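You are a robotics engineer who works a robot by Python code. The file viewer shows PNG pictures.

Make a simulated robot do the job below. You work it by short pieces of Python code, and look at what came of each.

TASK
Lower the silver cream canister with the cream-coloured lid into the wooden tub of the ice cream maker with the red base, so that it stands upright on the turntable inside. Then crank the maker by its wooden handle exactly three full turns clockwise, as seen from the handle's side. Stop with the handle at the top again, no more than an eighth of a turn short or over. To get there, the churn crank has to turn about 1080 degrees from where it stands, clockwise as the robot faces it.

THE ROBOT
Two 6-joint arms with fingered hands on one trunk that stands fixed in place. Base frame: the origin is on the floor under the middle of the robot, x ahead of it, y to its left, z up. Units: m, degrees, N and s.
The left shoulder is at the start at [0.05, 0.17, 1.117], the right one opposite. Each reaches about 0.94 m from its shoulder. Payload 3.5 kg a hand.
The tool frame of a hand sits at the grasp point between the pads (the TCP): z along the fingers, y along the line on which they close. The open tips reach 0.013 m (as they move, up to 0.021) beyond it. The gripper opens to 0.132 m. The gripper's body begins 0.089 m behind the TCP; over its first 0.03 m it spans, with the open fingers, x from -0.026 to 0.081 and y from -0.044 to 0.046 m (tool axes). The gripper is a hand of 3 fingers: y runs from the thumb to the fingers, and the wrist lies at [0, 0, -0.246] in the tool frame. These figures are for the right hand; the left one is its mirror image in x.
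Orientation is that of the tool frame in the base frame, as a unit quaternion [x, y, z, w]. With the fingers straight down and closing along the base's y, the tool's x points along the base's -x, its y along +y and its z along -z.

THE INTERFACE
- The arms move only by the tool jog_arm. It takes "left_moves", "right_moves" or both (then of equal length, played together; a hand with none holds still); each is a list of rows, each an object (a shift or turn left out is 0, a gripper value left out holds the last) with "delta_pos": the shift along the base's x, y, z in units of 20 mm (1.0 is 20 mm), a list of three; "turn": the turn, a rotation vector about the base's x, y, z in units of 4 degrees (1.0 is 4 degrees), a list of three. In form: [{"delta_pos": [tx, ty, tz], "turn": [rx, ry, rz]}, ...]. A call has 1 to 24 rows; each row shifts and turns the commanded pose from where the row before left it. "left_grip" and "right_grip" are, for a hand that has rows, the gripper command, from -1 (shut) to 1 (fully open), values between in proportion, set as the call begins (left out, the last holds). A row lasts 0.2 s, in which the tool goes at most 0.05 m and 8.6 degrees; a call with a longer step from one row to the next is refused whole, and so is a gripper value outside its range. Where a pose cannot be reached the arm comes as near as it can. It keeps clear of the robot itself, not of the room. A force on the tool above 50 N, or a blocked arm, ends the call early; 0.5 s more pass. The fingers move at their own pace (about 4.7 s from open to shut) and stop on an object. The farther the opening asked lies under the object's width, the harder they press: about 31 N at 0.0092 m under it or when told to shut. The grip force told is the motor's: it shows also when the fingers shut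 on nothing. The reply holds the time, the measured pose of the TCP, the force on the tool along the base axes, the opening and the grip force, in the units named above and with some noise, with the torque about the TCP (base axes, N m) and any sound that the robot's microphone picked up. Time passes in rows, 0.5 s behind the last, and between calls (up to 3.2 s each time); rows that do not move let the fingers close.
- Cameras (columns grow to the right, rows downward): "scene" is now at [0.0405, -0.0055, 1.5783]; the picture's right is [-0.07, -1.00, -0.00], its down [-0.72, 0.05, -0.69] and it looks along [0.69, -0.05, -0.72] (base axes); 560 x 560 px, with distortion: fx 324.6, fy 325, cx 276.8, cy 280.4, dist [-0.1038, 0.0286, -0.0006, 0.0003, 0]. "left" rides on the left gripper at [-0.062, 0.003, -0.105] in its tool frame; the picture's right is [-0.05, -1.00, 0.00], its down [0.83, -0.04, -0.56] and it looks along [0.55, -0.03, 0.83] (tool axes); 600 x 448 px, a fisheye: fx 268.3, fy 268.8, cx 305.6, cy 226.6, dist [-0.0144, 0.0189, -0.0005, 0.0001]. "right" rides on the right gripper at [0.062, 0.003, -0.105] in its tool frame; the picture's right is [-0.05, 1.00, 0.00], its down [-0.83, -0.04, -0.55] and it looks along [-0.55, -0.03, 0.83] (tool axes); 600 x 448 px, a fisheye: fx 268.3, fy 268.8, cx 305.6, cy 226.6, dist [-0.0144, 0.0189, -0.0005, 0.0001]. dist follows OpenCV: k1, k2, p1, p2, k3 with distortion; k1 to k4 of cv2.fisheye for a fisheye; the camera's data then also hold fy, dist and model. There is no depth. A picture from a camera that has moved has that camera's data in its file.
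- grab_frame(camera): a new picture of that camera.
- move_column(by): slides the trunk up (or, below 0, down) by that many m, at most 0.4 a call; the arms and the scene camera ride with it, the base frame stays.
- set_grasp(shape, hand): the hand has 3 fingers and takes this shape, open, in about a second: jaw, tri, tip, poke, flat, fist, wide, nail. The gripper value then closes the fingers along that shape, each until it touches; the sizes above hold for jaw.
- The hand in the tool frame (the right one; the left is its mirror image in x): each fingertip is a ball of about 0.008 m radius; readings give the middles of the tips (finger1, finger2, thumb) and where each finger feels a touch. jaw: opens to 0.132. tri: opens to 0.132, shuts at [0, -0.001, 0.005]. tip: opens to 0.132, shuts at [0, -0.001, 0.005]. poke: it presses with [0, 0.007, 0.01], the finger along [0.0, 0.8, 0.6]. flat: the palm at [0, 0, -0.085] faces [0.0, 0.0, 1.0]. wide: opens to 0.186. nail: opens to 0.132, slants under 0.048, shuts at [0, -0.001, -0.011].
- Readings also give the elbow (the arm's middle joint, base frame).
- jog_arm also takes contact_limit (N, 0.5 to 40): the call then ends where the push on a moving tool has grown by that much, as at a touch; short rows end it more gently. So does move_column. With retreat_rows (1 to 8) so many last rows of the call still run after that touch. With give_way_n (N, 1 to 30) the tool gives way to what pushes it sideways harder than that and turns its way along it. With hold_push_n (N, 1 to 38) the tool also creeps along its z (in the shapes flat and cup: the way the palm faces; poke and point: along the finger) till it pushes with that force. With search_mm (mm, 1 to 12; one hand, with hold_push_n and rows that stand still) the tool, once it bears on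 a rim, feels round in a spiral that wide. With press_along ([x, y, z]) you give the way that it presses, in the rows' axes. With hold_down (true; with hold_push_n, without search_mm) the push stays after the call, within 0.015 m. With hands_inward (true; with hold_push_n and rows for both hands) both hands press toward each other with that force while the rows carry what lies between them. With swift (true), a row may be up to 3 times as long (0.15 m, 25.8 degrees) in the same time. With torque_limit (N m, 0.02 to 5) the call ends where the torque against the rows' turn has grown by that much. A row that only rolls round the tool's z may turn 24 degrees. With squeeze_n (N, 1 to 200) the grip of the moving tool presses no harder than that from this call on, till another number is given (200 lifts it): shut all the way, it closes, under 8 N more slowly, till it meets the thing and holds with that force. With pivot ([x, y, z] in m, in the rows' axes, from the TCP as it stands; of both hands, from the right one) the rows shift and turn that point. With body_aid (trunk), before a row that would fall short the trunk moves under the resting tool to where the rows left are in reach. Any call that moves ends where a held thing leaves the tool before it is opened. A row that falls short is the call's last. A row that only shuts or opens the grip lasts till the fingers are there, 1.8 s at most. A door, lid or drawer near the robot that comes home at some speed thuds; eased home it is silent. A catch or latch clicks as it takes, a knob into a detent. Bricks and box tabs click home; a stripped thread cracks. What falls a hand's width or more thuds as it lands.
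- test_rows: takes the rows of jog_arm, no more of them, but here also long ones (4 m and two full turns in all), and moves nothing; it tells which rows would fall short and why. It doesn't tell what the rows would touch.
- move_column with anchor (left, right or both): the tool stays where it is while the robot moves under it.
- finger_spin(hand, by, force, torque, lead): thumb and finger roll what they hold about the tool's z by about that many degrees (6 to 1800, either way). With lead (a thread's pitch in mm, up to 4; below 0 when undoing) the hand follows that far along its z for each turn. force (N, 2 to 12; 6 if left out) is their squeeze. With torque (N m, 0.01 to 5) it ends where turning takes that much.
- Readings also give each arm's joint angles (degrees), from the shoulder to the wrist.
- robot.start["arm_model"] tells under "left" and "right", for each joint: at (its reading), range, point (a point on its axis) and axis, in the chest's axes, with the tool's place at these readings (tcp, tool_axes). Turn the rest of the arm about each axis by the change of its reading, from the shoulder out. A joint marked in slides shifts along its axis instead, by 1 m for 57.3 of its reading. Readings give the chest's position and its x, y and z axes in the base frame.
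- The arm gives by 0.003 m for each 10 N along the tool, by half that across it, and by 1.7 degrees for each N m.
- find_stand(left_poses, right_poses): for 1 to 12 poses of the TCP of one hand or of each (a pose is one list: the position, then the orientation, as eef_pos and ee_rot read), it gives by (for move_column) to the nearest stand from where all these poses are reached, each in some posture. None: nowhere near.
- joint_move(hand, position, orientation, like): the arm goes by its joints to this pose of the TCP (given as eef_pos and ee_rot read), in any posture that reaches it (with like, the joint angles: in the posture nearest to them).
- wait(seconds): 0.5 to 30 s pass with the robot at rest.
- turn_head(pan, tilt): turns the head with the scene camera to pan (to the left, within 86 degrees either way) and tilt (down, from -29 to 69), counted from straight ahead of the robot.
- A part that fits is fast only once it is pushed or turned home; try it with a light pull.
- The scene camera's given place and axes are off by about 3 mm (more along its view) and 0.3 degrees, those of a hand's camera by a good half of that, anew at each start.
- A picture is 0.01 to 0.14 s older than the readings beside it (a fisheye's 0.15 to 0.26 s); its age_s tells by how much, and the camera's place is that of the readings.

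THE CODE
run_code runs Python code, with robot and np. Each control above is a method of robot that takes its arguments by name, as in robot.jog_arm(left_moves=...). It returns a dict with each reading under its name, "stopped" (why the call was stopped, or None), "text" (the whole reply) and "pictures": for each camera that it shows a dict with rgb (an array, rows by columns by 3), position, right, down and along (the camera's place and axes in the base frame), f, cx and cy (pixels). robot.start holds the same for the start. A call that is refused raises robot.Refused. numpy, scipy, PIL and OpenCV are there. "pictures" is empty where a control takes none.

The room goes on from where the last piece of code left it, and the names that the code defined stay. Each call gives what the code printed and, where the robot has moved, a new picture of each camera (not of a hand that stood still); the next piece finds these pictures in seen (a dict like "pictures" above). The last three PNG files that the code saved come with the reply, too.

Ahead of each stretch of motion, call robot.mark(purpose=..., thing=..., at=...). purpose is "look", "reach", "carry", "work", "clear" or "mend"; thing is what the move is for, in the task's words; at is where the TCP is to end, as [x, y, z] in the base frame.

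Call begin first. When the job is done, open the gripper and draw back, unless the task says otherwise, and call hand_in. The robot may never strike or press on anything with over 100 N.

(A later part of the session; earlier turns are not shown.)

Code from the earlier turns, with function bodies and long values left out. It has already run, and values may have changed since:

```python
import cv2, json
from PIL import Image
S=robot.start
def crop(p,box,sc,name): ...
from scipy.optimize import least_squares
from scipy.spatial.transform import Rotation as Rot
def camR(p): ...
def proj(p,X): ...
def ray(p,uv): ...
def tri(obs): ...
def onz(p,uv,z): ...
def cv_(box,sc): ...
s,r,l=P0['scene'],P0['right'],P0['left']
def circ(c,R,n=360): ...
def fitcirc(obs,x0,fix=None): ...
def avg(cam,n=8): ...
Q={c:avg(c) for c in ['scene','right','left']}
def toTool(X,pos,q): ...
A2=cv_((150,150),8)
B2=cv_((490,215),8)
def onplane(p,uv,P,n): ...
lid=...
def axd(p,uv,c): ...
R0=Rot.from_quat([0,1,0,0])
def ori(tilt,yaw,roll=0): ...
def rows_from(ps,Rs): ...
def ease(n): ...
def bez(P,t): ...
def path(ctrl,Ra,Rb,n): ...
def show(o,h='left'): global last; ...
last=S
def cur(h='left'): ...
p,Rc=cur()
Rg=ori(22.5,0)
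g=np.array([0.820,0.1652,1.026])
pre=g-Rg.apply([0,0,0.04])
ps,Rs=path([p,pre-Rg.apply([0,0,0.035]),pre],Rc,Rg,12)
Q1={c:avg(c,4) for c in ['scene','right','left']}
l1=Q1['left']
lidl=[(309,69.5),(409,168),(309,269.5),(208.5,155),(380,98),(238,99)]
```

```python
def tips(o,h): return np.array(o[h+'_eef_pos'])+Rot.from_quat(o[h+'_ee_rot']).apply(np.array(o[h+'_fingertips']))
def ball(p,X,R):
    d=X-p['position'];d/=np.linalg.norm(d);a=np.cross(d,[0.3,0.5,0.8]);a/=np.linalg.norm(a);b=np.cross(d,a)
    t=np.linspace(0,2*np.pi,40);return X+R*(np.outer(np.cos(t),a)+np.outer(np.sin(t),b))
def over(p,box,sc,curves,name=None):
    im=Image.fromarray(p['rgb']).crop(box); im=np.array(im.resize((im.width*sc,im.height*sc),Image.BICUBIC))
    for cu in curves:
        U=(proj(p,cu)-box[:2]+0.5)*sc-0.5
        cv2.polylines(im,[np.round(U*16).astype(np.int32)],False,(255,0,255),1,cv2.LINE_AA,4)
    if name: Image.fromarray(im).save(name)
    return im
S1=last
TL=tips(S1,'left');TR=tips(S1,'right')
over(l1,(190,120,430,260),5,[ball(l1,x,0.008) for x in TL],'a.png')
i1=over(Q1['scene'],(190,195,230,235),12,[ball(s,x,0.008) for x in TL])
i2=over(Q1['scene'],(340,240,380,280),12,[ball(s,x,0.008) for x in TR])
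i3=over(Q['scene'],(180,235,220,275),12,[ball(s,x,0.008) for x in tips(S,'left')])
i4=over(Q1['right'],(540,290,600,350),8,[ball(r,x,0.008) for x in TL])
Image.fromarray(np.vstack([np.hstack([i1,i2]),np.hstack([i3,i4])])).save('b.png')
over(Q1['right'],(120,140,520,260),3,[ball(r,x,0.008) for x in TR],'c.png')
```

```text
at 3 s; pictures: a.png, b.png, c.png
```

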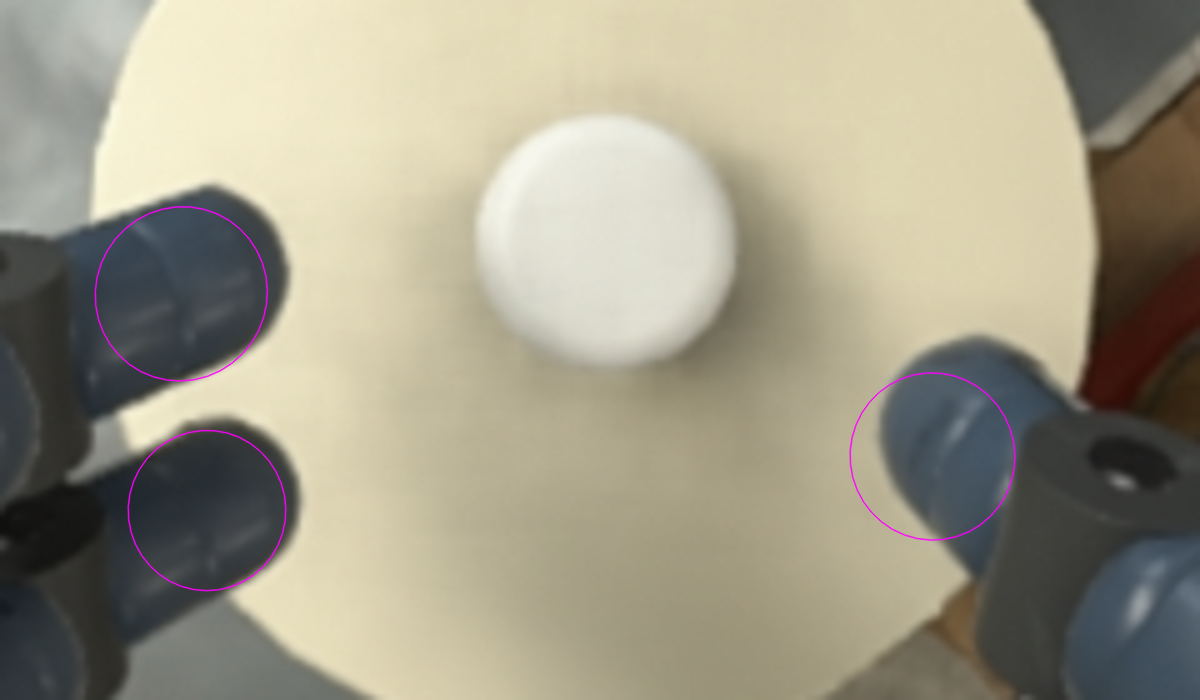

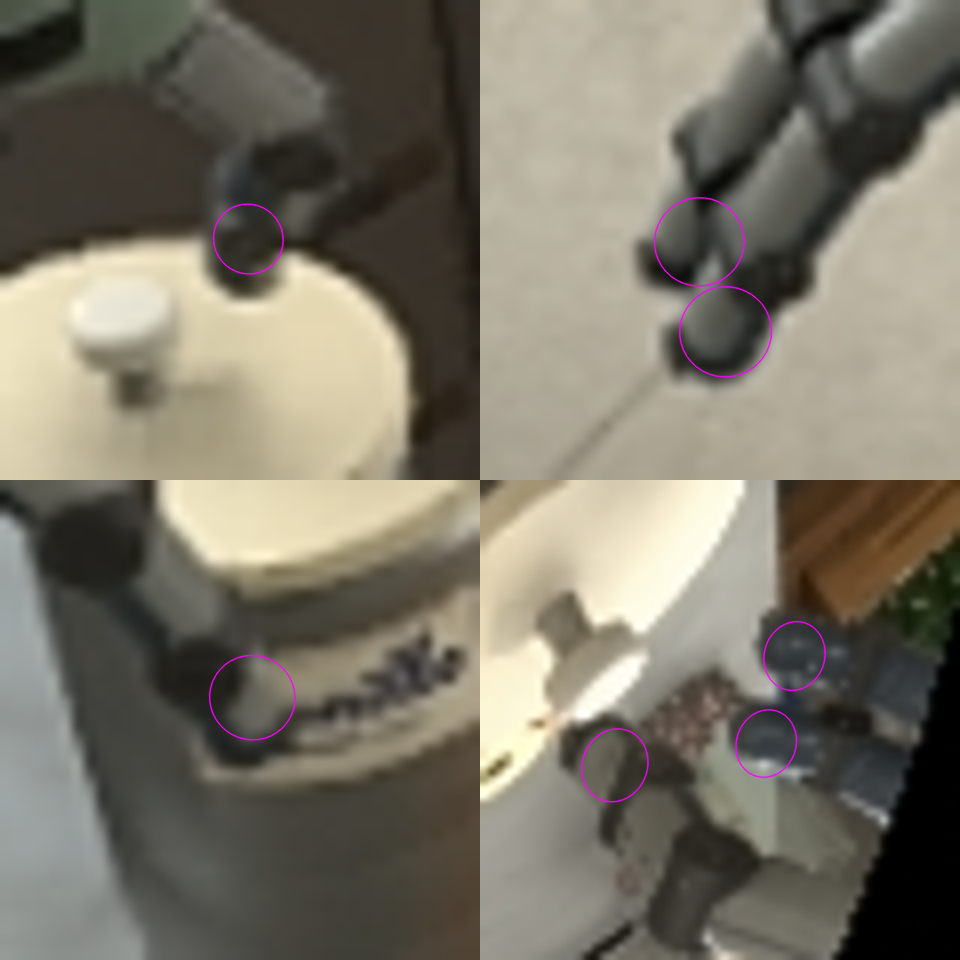

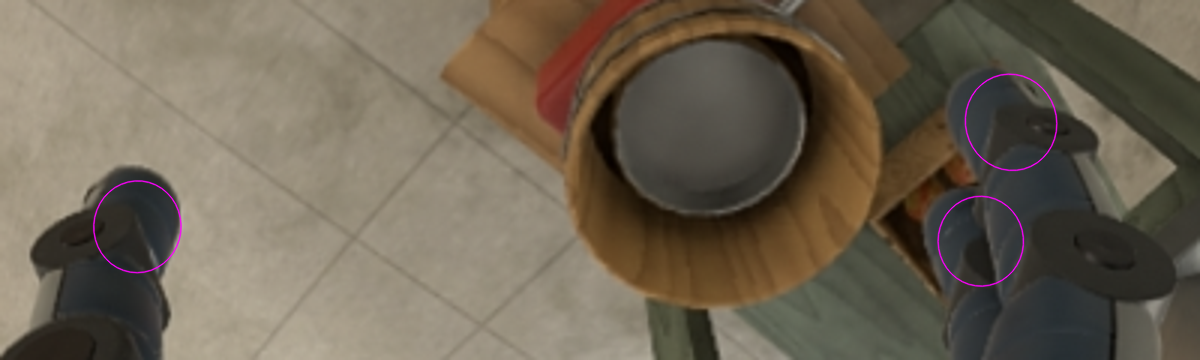

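```python
g=np.array([0.8205,0.163,1.026])
ps,Rs=path([pre,g+[-0.003,0,0.015],g],Rg,Rg,6)
show(robot.jog_arm(left_moves=rows_from(ps,Rs),contact_limit=3))
Q2={c:avg(c,3) for c in ['right']}
crop(Q2['right'],(510,270,600,360),10,'c.png')
```

```text
time: 5.6
left_eef_pos: [0.8213, 0.1627, 1.0291]
left_ee_rot: [-0.002, 0.981, 0.001, 0.195]
left_contact_force: [0.2, -0.1, 2.2]
left_wrist_torque: [0.05, 0.06, 0.02]
left_gripper_width: 0.0526
left_grip_force: 0.1
left_shape: jaw
left_fingertips: [[-0.0115, 0.0357, 0.0051], [0.0118, 0.0343, 0.0052], [0.0011, -0.0352, 0.0037]]
left_touch: [-, [0.0165, 0.0353, 0.0151], -]
left_joint angles: [-0.7, 101.8, 0.0, 15.5, -0.4, -79.3, 90.7]
left_elbow: [0.6246, 0.1604, 1.238]
left joints allow a turn about the tool's z of: [260.0, -80.0]
trunk travel left (down, up): [-0.602, 0.108]
chest position: [0.0001, 0.0, 1.1167]
chest axes: [[1.0, 0.0, -0.0001], [0.0, 1.0, 0.0002], [0.0001, -0.0002, 1.0]]
head pan, tilt: [-3.8, 46.1]
stopped in row 6 (left hand): the force on the tool changed by as much as was asked; the commanded pose now lies on the row's line, as far along as the tool got
at 6 s; pictures: scene, left, c.png
```

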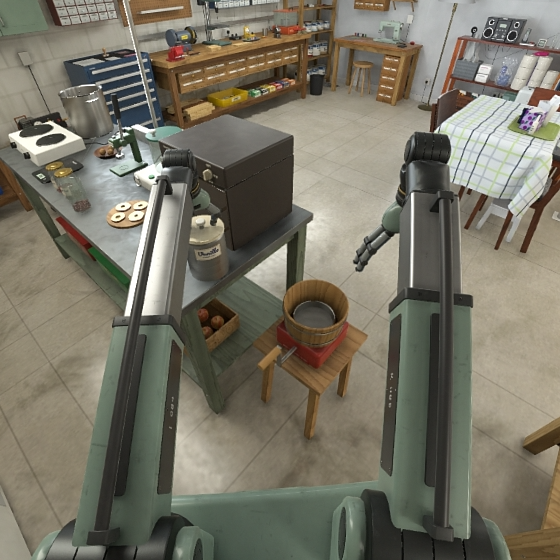

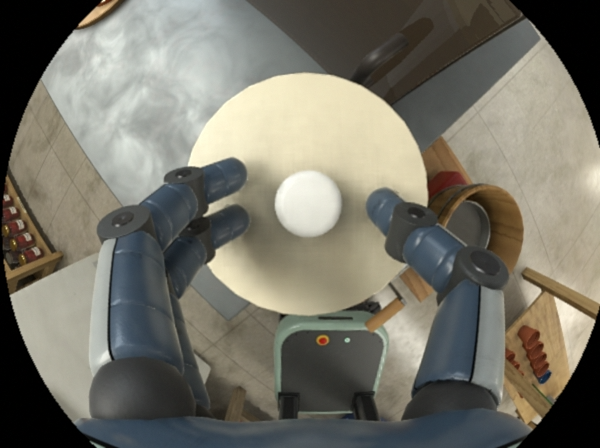

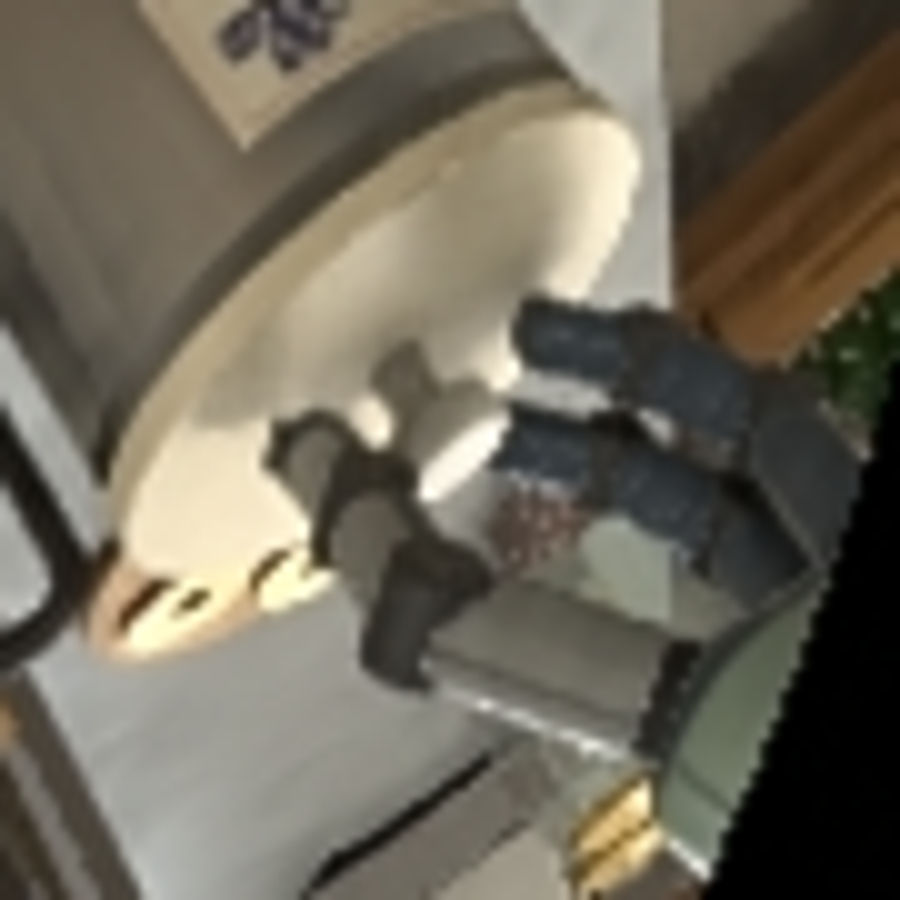

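```python
show(robot.jog_arm(left_moves=[{'delta_pos':[-0.02,0,0.04]}]+[{}]*6,left_grip=-1))
Q2={c:avg(c,3) for c in ['right','left']}
crop(Q2['right'],(510,270,600,360),8,'c.png');crop(Q2['left'],(200,120,420,290),4,'b.png')
```

```text
time: 9.4
left_eef_pos: [0.8202, 0.162, 1.0291]
left_ee_rot: [-0.001, 0.981, 0.004, 0.196]
left_contact_force: [-2.2, -0.6, -0.1]
left_mean force: [-1.25, -0.39, -0.03]
left_wrist_torque: [0.25, 0.04, 0.03]
left_gripper_width: 0.0161
left_grip_force: 30.6
left_shape: jaw
left_fingertips: [[-0.0125, 0.0151, 0.0052], [0.0119, 0.0069, 0.0049], [-0.0003, -0.0187, 0.0036]]
left_touch: [[-0.0089, 0.0105, 0.0051], [0.0072, 0.0074, 0.0106], [-0.001, -0.0136, 0.0012]]
left_joint angles: [-0.8, 101.8, 0.0, 15.4, -0.8, -79.3, 90.8]
left_elbow: [0.6277, 0.1644, 1.2388]
left joints allow a turn about the tool's z of: [260.0, -80.0]
trunk travel left (down, up): [-0.602, 0.108]
chest position: [0.0005, 0.0, 1.1167]
chest axes: [[1.0, 0.0, -0.0004], [0.0, 1.0, 0.0002], [0.0004, -0.0002, 1.0]]
head pan, tilt: [-3.8, 46.1]
at 9 s; pictures: scene, left, c.png, b.png
```

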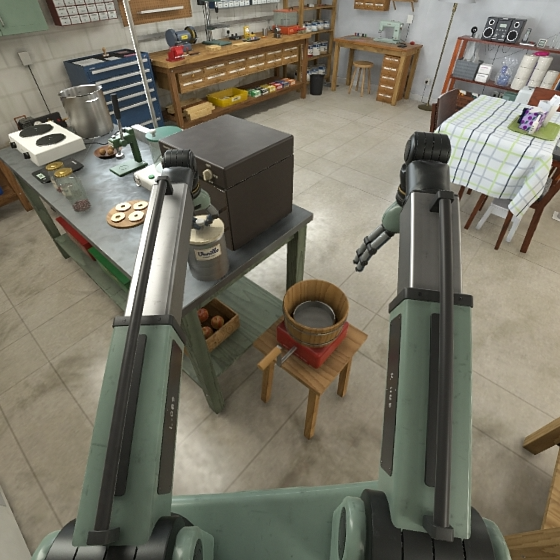

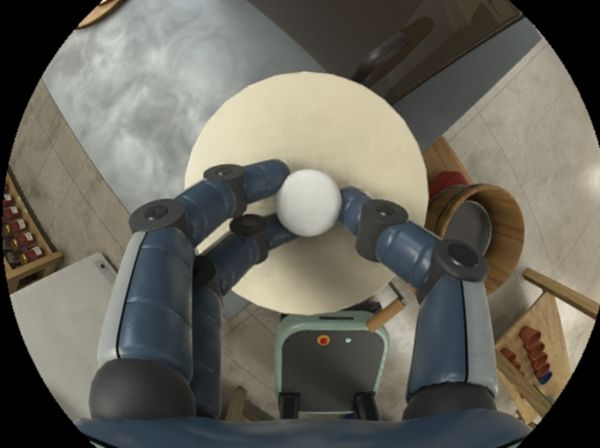

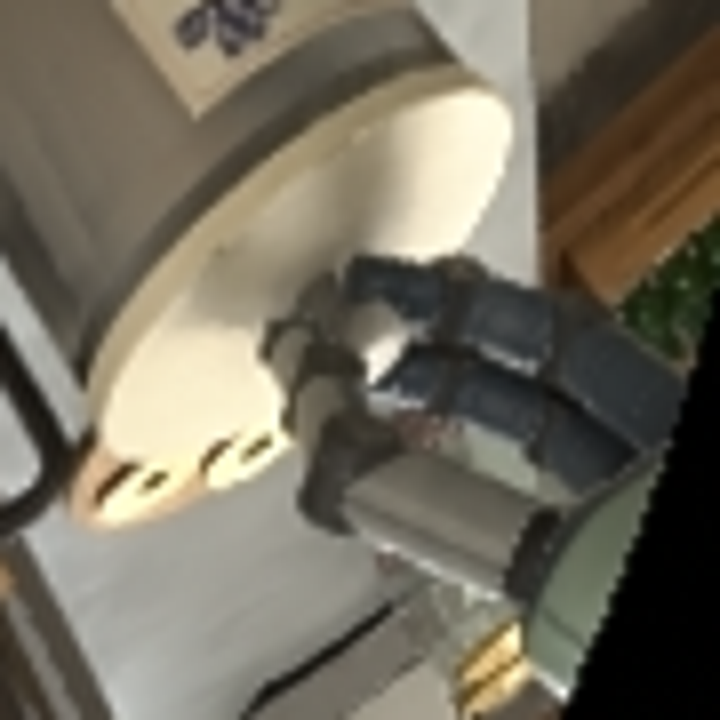

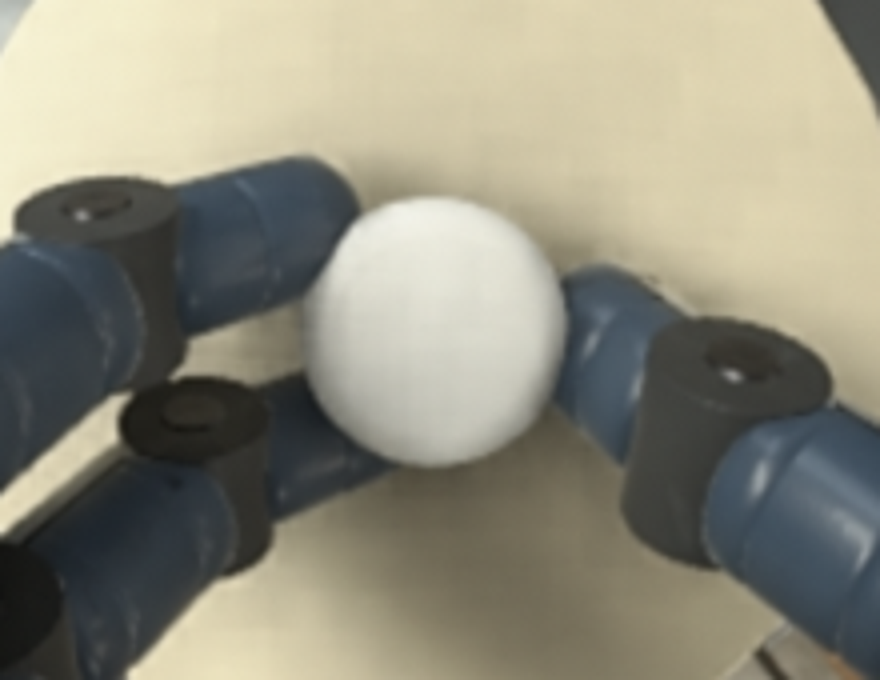

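```python
robot.mark(purpose='carry',thing='silver cream canister',at=[0.734,-0.186,0.83])
p,Rc=cur();G0=last
ps,Rs=path([p,p+[0,0,0.018],p+[-0.006,0,0.027]],Rg,Rg,6)
show(robot.jog_arm(left_moves=rows_from(ps,Rs)))
Q3={c:avg(c,3) for c in ['right','left','scene']}
crop(Q3['right'],(490,215,600,365),6,'c.png');crop(Q3['scene'],(170,170,250,290),8,'b.png')
```

```text
time: 11.3
left_eef_pos: [0.8148, 0.1619, 1.0557]
left_ee_rot: [0.0, 0.981, 0.001, 0.195]
left_contact_force: [0.2, 0.1, -15.3]
left_wrist_torque: [0.08, 0.01, 0.0]
left_gripper_width: 0.0158
left_grip_force: 31.4
left_shape: jaw
left_fingertips: [[-0.0125, 0.0151, 0.0052], [0.0119, 0.0077, 0.0048], [-0.0001, -0.0176, 0.0037]]
left_touch: [[-0.009, 0.0121, 0.0052], [0.0086, 0.0082, 0.0026], [-0.0018, -0.0129, 0.0006]]
left_joint angles: [-0.7, 104.2, 0.0, 15.5, -0.4, -81.6, 90.7]
left_elbow: [0.6237, 0.1628, 1.2596]
left joints allow a turn about the tool's z of: [260.0, -80.0]
trunk travel left (down, up): [-0.602, 0.108]
chest position: [0.0021, -0.0003, 1.1162]
chest axes: [[1.0, 0.0, -0.0015], [0.0, 1.0, -0.0001], [0.0015, 0.0001, 1.0]]
head pan, tilt: [-3.8, 46.1]
at 11 s; pictures: scene, left, c.png, b.png
```

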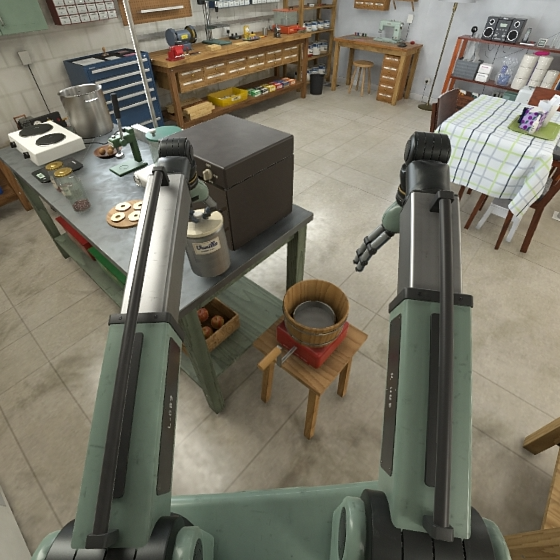

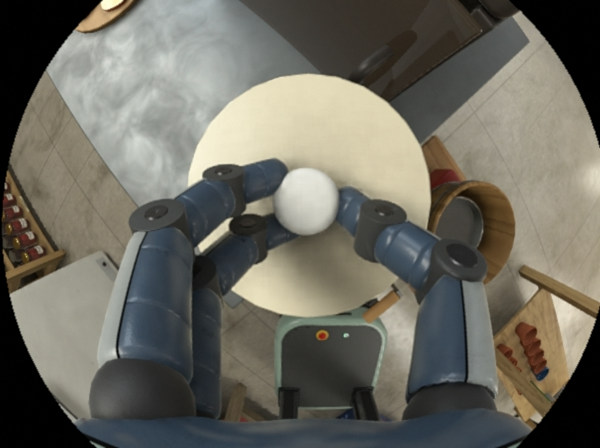

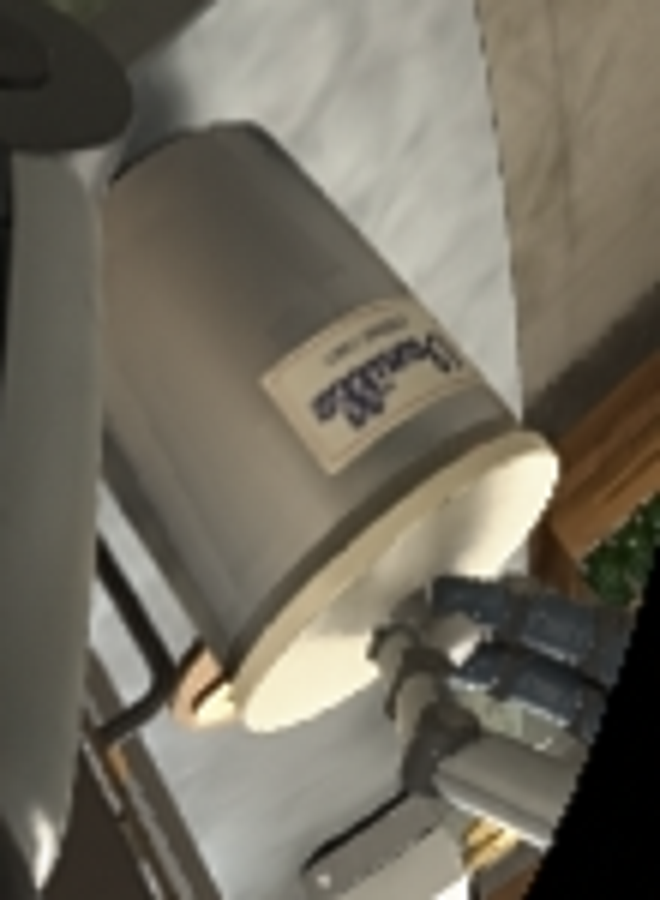

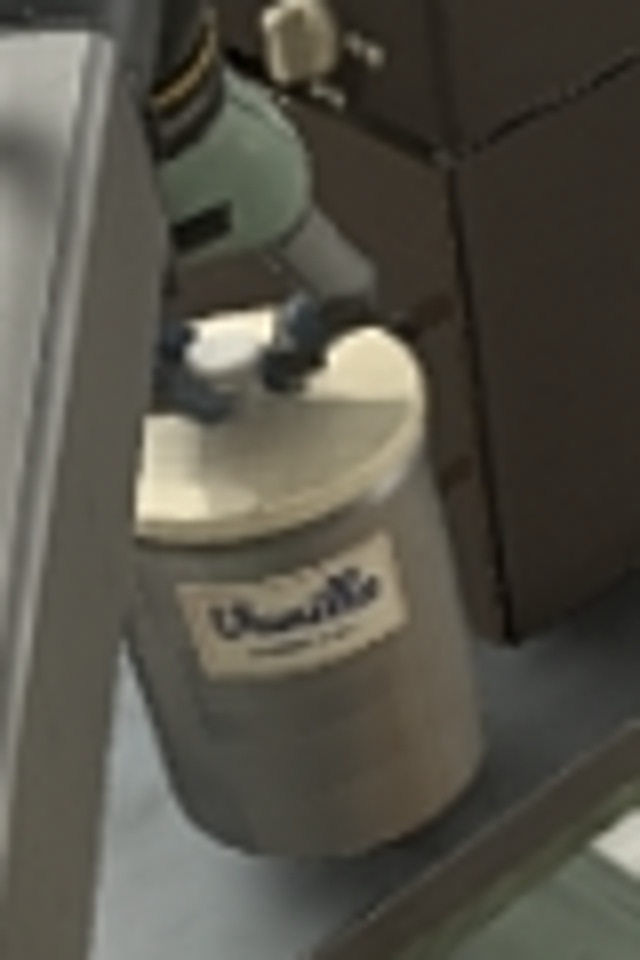

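```python
A3=cv_((170,170),8);B3=cv_((490,215),6)
def fitaxis(obs,x0,ztop,R=0.0635):
    def res(x):
        P=np.array([x[0],x[1],ztop]);a=np.array([x[2]-x[0],x[3]-x[1],-0.17]);a/=np.linalg.norm(a);o=[]
        for p_,pts in obs:
            for q in pts:
                n=np.cross(ray(p_,q),a);n/=np.linalg.norm(n);o.append((abs((P-p_['position'])@n)-R)*1000)
        return np.array(o)
    f=least_squares(res,x0);return f.x,np.round(f.fun,1)
print(fitaxis([(Q3['scene'],[A3(*q) for q in [(135,675),(160,750),(178,800),(435,490),(460,610),(482,730)]]),
 (Q3['right'],[B3(*q) for q in [(280,148),(400,280),(505,405),(112,470),(170,565),(222,655)]])],[0.815,0.164,0.815,0.16],1.03))
p,Rc=cur()
Rt=Rot.from_euler('z',-28,degrees=True)*Rot.from_euler('x',3,degrees=True)*Rg
e=np.array([0.733,-0.186,0.90])
t=np.linspace(0,1,25);u=3*t*t-2*t**3
ps=[bez([p,[0.78,-0.03,1.06],[0.733,-0.186,1.06],[0.733,-0.186,1.02],e],x) for x in u]
rv=(Rt*Rg.inv()).as_rotvec();Rs=[Rot.from_rotvec(rv*(q[1]-p[1])/(e[1]-p[1]))*Rg for q in ps]
print(np.array(ps))
print(robot.test_rows(left_moves=rows_from(ps,Rs))['text'])
```

```text
(array([0.8154, 0.1668, 0.811 , 0.156 ]), array([-1. , -0.9, -1.3,  0.4,  0.1, -1.6, -1. , -1.3, -1.8, -3.3, -2. ,
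       -0.7]))
[[ 0.8148  0.1619  1.0557]
 [ 0.8141  0.158   1.0558]
 [ 0.812   0.1469  1.056 ]
 [ 0.8087  0.1294  1.0564]
 [ 0.8042  0.1064  1.0568]
 [ 0.7986  0.0792  1.0571]
 [ 0.7921  0.0489  1.0572]
 [ 0.785   0.0169  1.0569]
 [ 0.7774 -0.0155  1.0559]
 [ 0.7699 -0.047   1.054 ]
 [ 0.7626 -0.0763  1.0508]
 [ 0.7558 -0.1026  1.0462]
 [ 0.7499 -0.1253  1.0397]
 [ 0.7449 -0.1438  1.0314]
 [ 0.7409 -0.1583  1.0211]
 [ 0.7379 -0.169   1.0088]
 [ 0.7358 -0.1764  0.9949]
 [ 0.7344 -0.1811  0.9798]
 [ 0.7337 -0.1838  0.9639]
 [ 0.7332 -0.1852  0.948 ]
 [ 0.7331 -0.1858  0.933 ]
 [ 0.733  -0.186   0.9198]
 [ 0.733  -0.186   0.9093]
 [ 0.733  -0.186   0.9024]
 [ 0.733  -0.186   0.9   ]]
every row is in reach
left fingertips at the last pose, as now bent (base frame): [[0.751, -0.177, 0.903], [0.728, -0.173, 0.893], [0.724, -0.201, 0.898]]
at 11 s; pictures: scene
```

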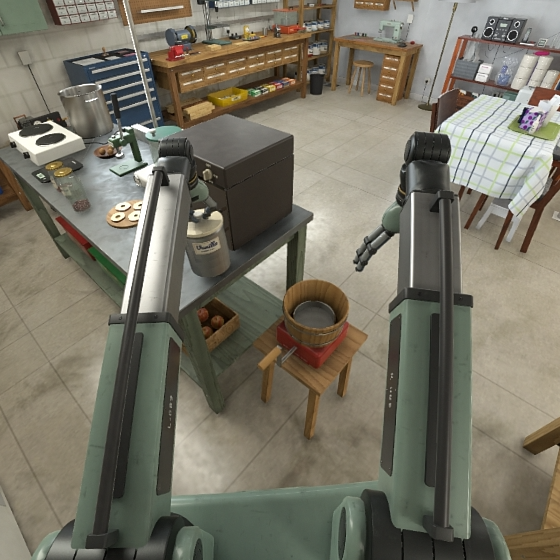

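```python
show(robot.jog_arm(left_moves=rows_from(ps,Rs)))
Q4={c:avg(c,4) for c in ['right','left','scene']}
crop(Q4['right'],(290,120,470,340),5,'c.png');crop(Q4['scene'],(275,235,365,370),8,'b.png')
```

```text
time: 17.0
left_eef_pos: [0.7315, -0.1858, 0.9033]
left_ee_rot: [0.242, 0.95, -0.023, 0.197]
left_contact_force: [0.0, 0.2, -14.0]
left_wrist_torque: [0.02, 0.0, 0.01]
left_gripper_width: 0.0155
left_grip_force: 30.9
left_shape: jaw
left_fingertips: [[-0.0125, 0.0151, 0.0052], [0.0118, 0.007, 0.005], [-0.0001, -0.0176, 0.0037]]
left_touch: [[-0.0088, 0.012, 0.0052], [0.0097, 0.008, 0.0027], [-0.002, -0.0133, 0.0011]]
left_joint angles: [-28.5, 91.2, 0.0, 14.5, -3.2, -68.5, 90.6]
left_elbow: [0.5505, -0.1034, 1.128]
left joints allow a turn about the tool's z of: [260.0, -80.0]
trunk travel left (down, up): [-0.602, 0.108]
chest position: [0.0016, -0.0011, 1.1149]
chest axes: [[1.0, 0.0, -0.0013], [0.0, 1.0, 0.0008], [0.0013, -0.0008, 1.0]]
head pan, tilt: [-3.8, 46.1]
at 17 s; pictures: scene, left, c.png, b.png
```

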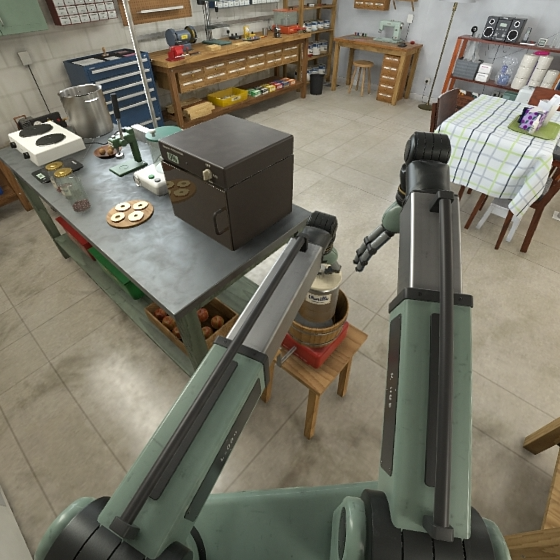

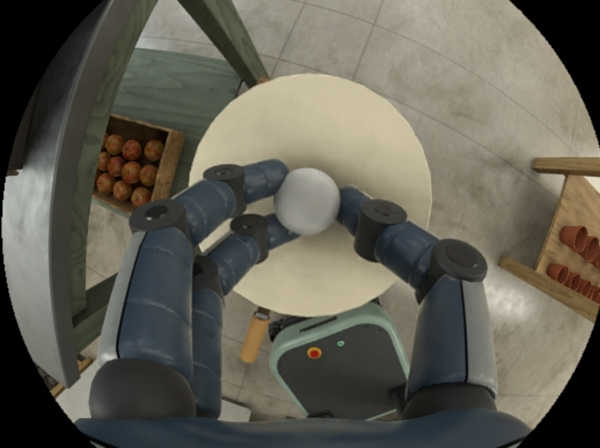

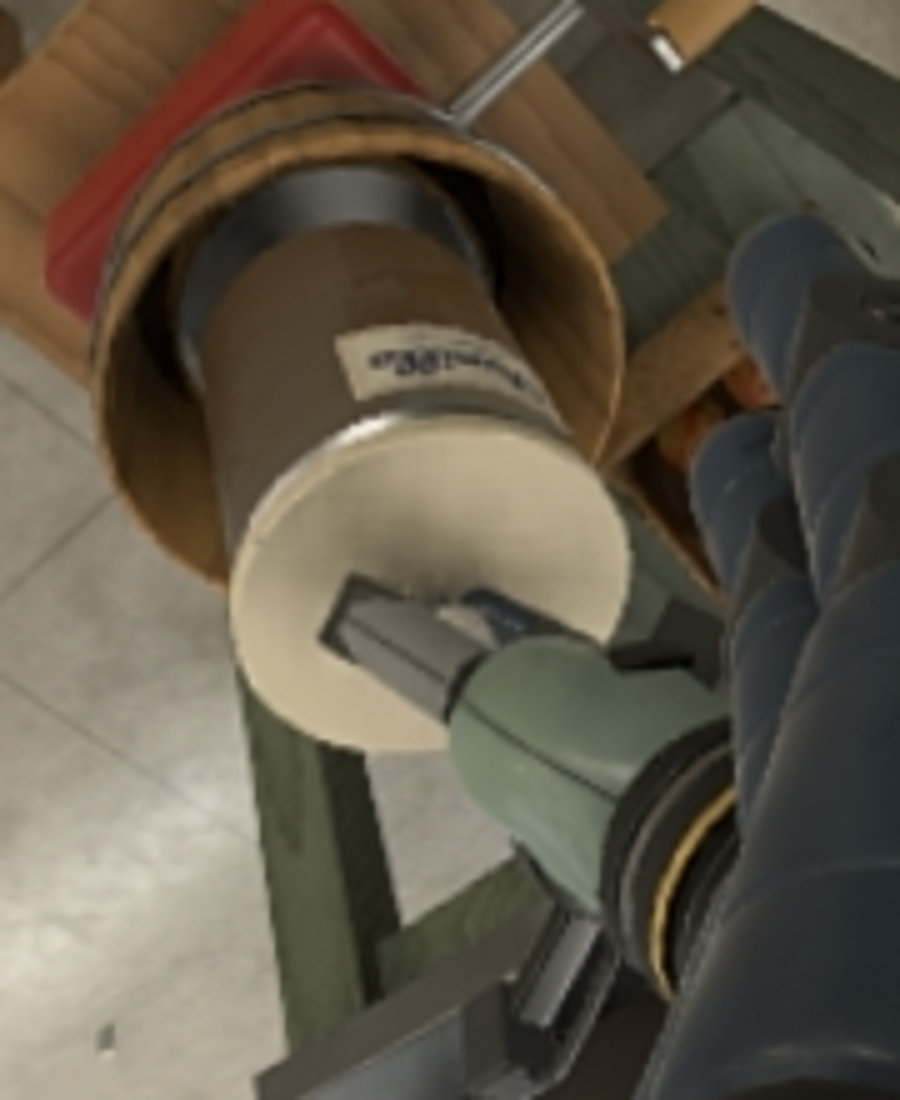

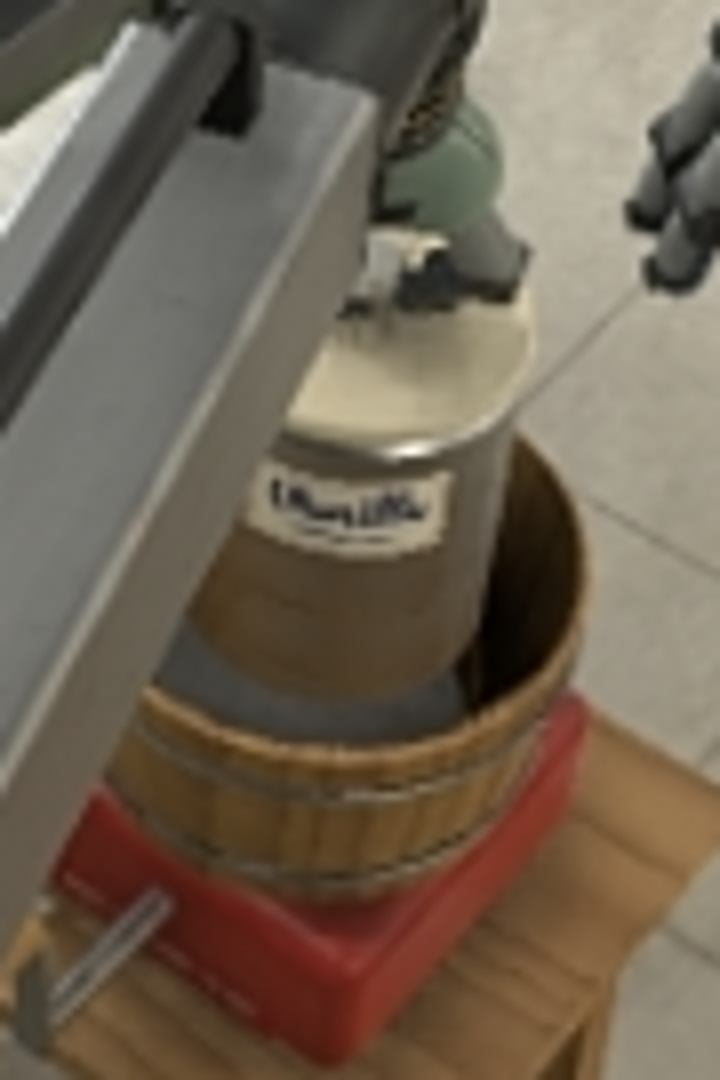

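```python
A4=cv_((275,235),8);B4=cv_((290,120),5)
s4,r4=Q4['scene'],Q4['right']
bot=[(s4,[A4(*q) for q in [(192,625),(240,676),(330,703),(410,690),(462,652)]]),(r4,[B4(*q) for q in [(200,345),(225,292),(280,243),(360,223),(430,238),(478,280)]])]
b4=fitcirc(bot,[0.733,-0.186,0.71,0.062]);print('bottom',b4)
ld=[(s4,[A4(*q) for q in [(300,420),(380,437),(470,412),(520,365),(530,320)]]),(r4,[B4(*q) for q in [(470,425),(570,457),(631,560),(400,752),(290,720),(240,600),(310,480)]])]
print('lid',fitcirc(ld,[0.733,-0.186,0.88,0.066]))
over(r4,(290,120,470,300),5,[circ([0.735,-0.1845,0.6592],0.074),circ(b4[0][:3],b4[0][3]),circ([*b4[0][:2],0.6592],0.063)],'a.png')
```

```text
bottom (array([ 0.7316, -0.1863,  0.7163,  0.0655]), array([-0. ,  0.2, -0.1, -0.2, -0.3,  0.1, -0. ,  0.2,  0. ,  0.2, -0.1]))
lid (array([ 0.7355, -0.1844,  0.875 ,  0.0658]), array([-0.6, -0.1, -0.6, -0.5, -0.4,  0.4, -0.3,  0.3, -0.2,  0.3,  0.1,
        0.6]))
at 17 s; pictures: a.png
```

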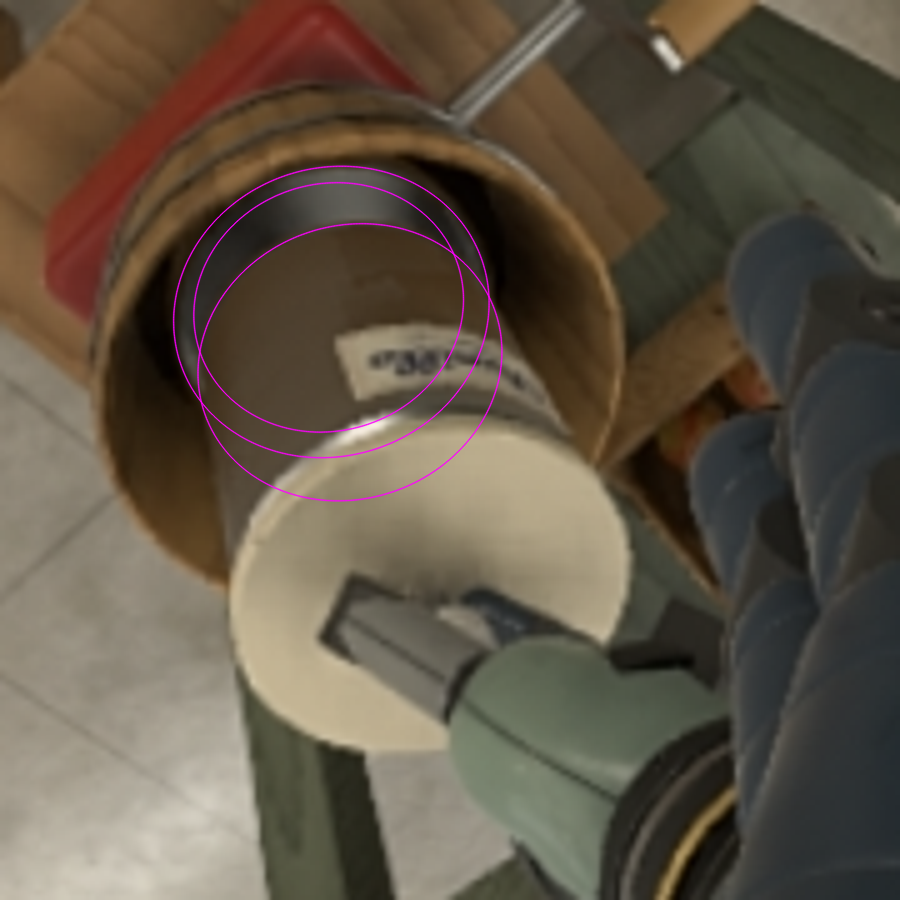

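```python
rows=[{'delta_pos':[0.04,0.02,-0.25]}]*5+[{'delta_pos':[0,0,-0.25]}]*9+[{'delta_pos':[0,0,-0.15]}]*10
show(robot.jog_arm(left_moves=rows,contact_limit=9))
Q5={c:avg(c,4) for c in ['right','left','scene']}
crop(Q5['right'],(290,120,470,340),5,'c.png');crop(Q5['scene'],(275,235,365,370),8,'b.png')
```

```text
time: 21.6
left_eef_pos: [0.7333, -0.1817, 0.8243]
left_ee_rot: [0.241, 0.95, -0.023, 0.197]
left_contact_force: [-1.1, 1.9, -11.1]
left_wrist_torque: [0.03, -0.02, 0.03]
left_gripper_width: 0.0145
left_grip_force: 31.0
left_shape: jaw
left_fingertips: [[-0.012, 0.0163, 0.0037], [0.0118, 0.007, 0.005], [-0.0004, -0.0182, 0.0041]]
left_touch: [[-0.0085, 0.0109, 0.0034], [0.0104, 0.0072, 0.0036], [-0.0016, -0.014, 0.0011]]
left_joint angles: [-28.2, 84.5, 0.0, 14.7, -3.3, -61.8, 90.6]
left_elbow: [0.5572, -0.0992, 1.0626]
left joints allow a turn about the tool's z of: [260.0, -80.0]
trunk travel left (down, up): [-0.602, 0.108]
chest position: [0.0011, -0.0008, 1.1149]
chest axes: [[1.0, 0.0, -0.0009], [0.0, 1.0, 0.0006], [0.0009, -0.0006, 1.0]]
head pan, tilt: [-3.8, 46.1]
stopped in row 20 (left hand): the force on the tool changed by as much as was asked; the commanded pose now lies on the row's line, as far along as the tool got
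at 22 s; pictures: scene, left, c.png, b.png
```

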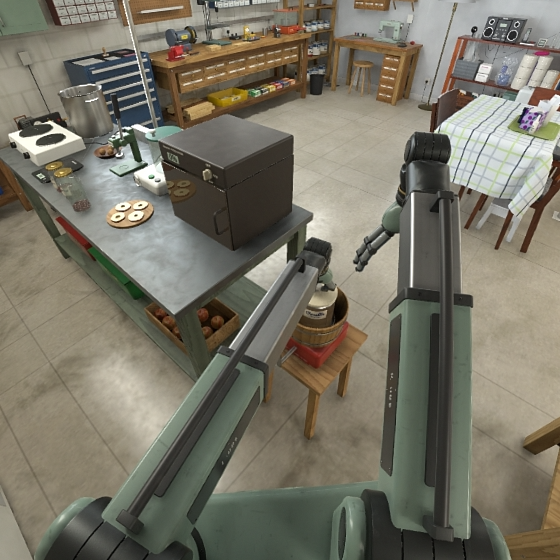

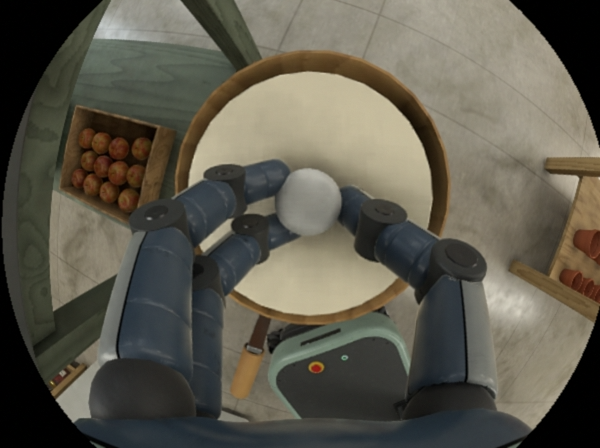

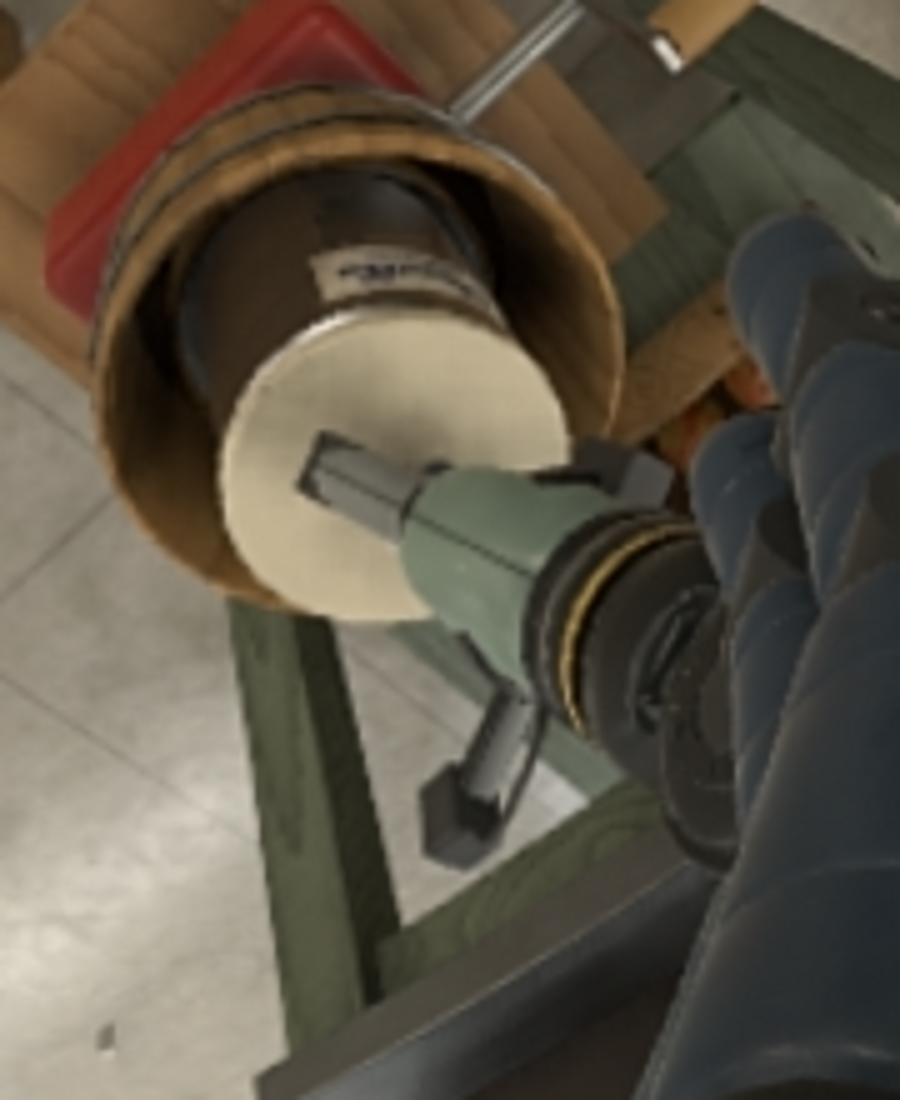

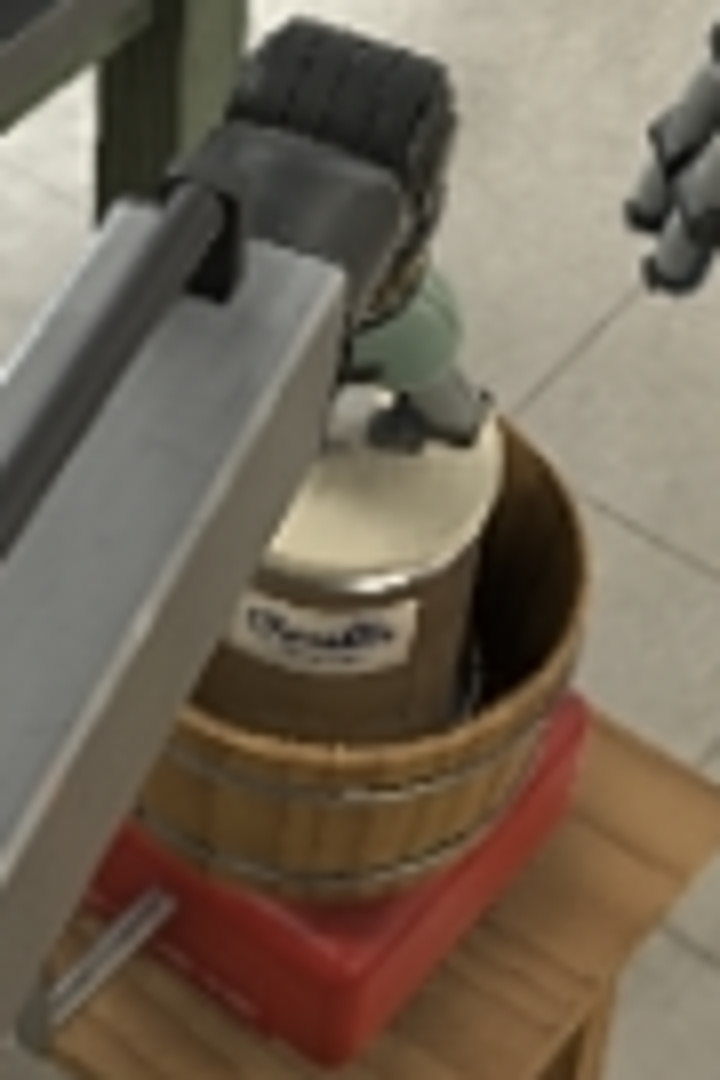

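```python
ax=np.array([1,-1,0])/2**0.5; rt=np.cross(ax,[0,0,1.]); up=np.array([0,0,1.])
print('right as seen from the handle side',rt)
C0=np.array([0.565,-0.015,0.578])
p,Rc=cur()
for T,Y in [(40,-45),(45,-45),(50,-45),(50,-52)]:
    Rk=ori(T,Y)
    ps=[p]+[C0+0.105*(np.cos(a)*up+np.sin(a)*rt) for a in np.radians(np.arange(0,361,20))]
    W=np.array(ps[1:])-Rk.apply([0,0,0.246])-[0.05,0.17,1.117]
    d=np.linalg.norm(W,axis=1);pit=90+np.degrees(np.arcsin(W[:,2]/d))
    print(T,Y,d.min(),pit.min(),np.degrees(np.arccos((W/d[:,None])@Rk.apply([0,0,1]))).min(),robot.test_rows(left_moves=rows_from(ps,[Rc]+[Rk]*19))['text'].split('\n')[0])
```

```text
right as seen from the handle side [-0.7071 -0.7071  0.    ]
40 -45 0.46253460434624755 40.99586230364967 14.775926718548007 left hand would fall short: row 4, 5, 6, 7, 8, 9, 10, 11, 12, 13 (row 4: the arm would meet the robot's body; short by 0.034 m and 0.0 degrees; another posture of the arm reaches the last pose; with body_aid the robot looks for a place from which the rows are in reach)
45 -45 0.4599694973346319 39.0458083176918 15.401804964086867 left hand would fall short: row 3, 4, 5, 6, 7, 8, 9, 10, 11, 12, 13 (row 3: the arm would meet the robot's body; short by 0.016 m and 0.0 degrees; another posture of the arm reaches the last pose; with body_aid the robot looks for a place from which the rows are in reach)
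50 -45 0.4601416166691471 37.07115493185571 18.106403552541355 left hand would fall short: row 3, 4, 5, 6, 7, 8, 9, 10, 11, 12, 13, 14 (row 3: the arm would meet the robot's body; short by 0.035 m and 0.0 degrees; another posture of the arm reaches the last pose; with body_aid the robot looks for a place from which the rows are in reach)
50 -52 0.46982842796636287 38.06156690687352 24.98215229396628 left hand would fall short: row 3, 4, 5, 6, 7, 8, 9, 10, 11, 12, 13, 14 (row 3: the arm would meet the robot's body; short by 0.021 m and 0.0 degrees; another posture of the arm reaches the last pose; with body_aid the robot looks for a place from which the rows are in reach)
at 22 s; pictures: scene
```

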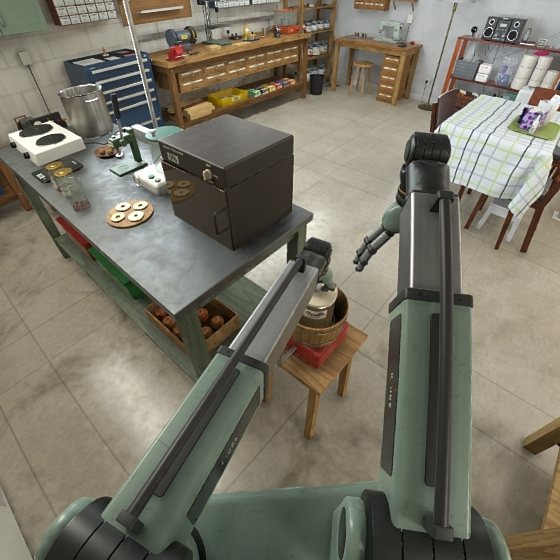

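```python
import re
for T,Y in [(0,-45),(15,-45),(25,-45),(35,-45),(45,-45),(45,-65),(70,-70)]:
    Rk=ori(T,Y);out=[]
    for dn in (0.05,0.1,0.15,0.2,0.25,0.3):
        ps=[p]+[C0+[0,0,dn]+0.105*(np.cos(a)*up+np.sin(a)*rt) for a in np.radians(np.arange(0,361,20))]
        W=np.array(ps[1:])-Rk.apply([0,0,0.246])-[0.05,0.17,1.117]
        d=np.linalg.norm(W,axis=1);pit=90+np.degrees(np.arcsin(W[:,2]/d))
        tx=robot.test_rows(left_moves=rows_from(ps,[Rc]+[Rk]*19))['text'].split('\n')[0]
        out.append(f"{dn}:{'OK' if 'every' in tx else ('body' if 'meet' in tx else 'joint')}({d.min():.3f},{pit.min():.0f})")
    print(T,Y,*out)
```

```text
0 -45 0.05:OK(0.547,57) 0.1:OK(0.534,61) 0.15:OK(0.523,66) 0.2:OK(0.517,70) 0.25:OK(0.512,75) 0.3:OK(0.512,80)
15 -45 0.05:body(0.493,54) 0.1:OK(0.478,58) 0.15:OK(0.465,62) 0.2:OK(0.457,67) 0.25:OK(0.452,72) 0.3:OK(0.451,78)
25 -45 0.05:body(0.464,50) 0.1:OK(0.446,54) 0.15:OK(0.431,59) 0.2:OK(0.421,64) 0.25:joint(0.415,69) 0.3:joint(0.412,75)
35 -45 0.05:body(0.442,46) 0.1:body(0.421,50) 0.15:joint(0.405,55) 0.2:joint(0.391,60) 0.25:joint(0.383,65) 0.3:joint(0.377,71)
45 -45 0.05:body(0.431,42) 0.1:joint(0.406,46) 0.15:joint(0.386,50) 0.2:joint(0.369,55) 0.25:joint(0.357,60) 0.3:joint(0.349,67)
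45 -65 0.05:body(0.464,45) 0.1:body(0.441,49) 0.15:OK(0.421,53) 0.2:joint(0.404,58) 0.25:joint(0.393,63) 0.3:joint(0.385,69)
70 -70 0.05:body(0.506,39) 0.1:body(0.476,42) 0.15:body(0.449,45) 0.2:body(0.424,49) 0.25:joint(0.403,54) 0.3:joint(0.387,58)
at 22 s; pictures: scene
```

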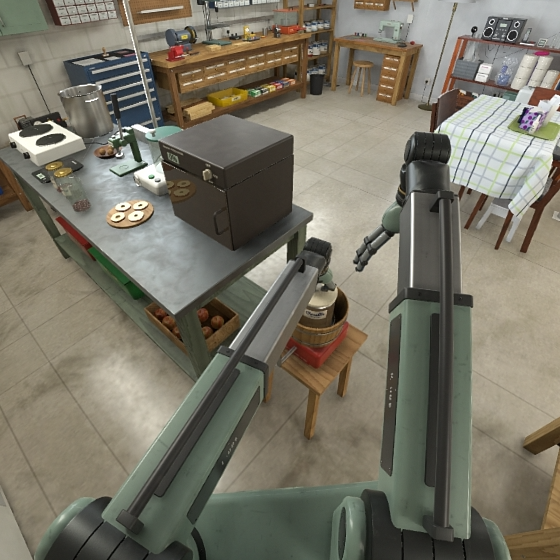

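```python
p,Rc=cur()
robot.mark(purpose='clear',thing='silver cream canister',at=[0.715,-0.17,0.865])
rows=[{'delta_pos':[0,0,-0.08]}]+[{}]*4+[{'delta_pos':[0,0,0.1]},{'delta_pos':[-0.06,0.03,0.3]},{'delta_pos':[-0.15,0.09,0.5]},{'delta_pos':[-0.3,0.18,0.65]},{'delta_pos':[-0.4,0.3,0.55]}]
show(robot.jog_arm(left_moves=rows,left_grip=-0.1))
Q6={c:avg(c,4) for c in ['right','left','scene']}
crop(Q6['right'],(290,120,470,340),5,'c.png');crop(Q6['scene'],(275,235,365,370),8,'b.png')
```

```text
time: 24.5
left_eef_pos: [0.7185, -0.1712, 0.8618]
left_ee_rot: [0.242, 0.95, -0.023, 0.197]
left_contact_force: [0.4, 0.1, -0.5]
left_wrist_torque: [-0.04, 0.0, 0.01]
left_gripper_width: 0.0595
left_grip_force: 0.0
left_shape: jaw
left_fingertips: [[-0.0115, 0.0376, 0.0049], [0.0115, 0.0368, 0.0061], [0.0005, -0.0386, 0.0042]]
left_joint angles: [-27.9, 87.7, 0.0, 13.5, -3.0, -64.9, 90.1]
left_elbow: [0.5406, -0.0901, 1.0961]
left joints allow a turn about the tool's z of: [260.0, -80.0]
trunk travel left (down, up): [-0.602, 0.108]
chest position: [-0.0013, -0.0, 1.1154]
chest axes: [[1.0, 0.0, -0.0002], [0.0, 1.0, 0.0005], [0.0002, -0.0005, 1.0]]
head pan, tilt: [-3.8, 46.1]
at 25 s; pictures: scene, left, c.png, b.png
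```

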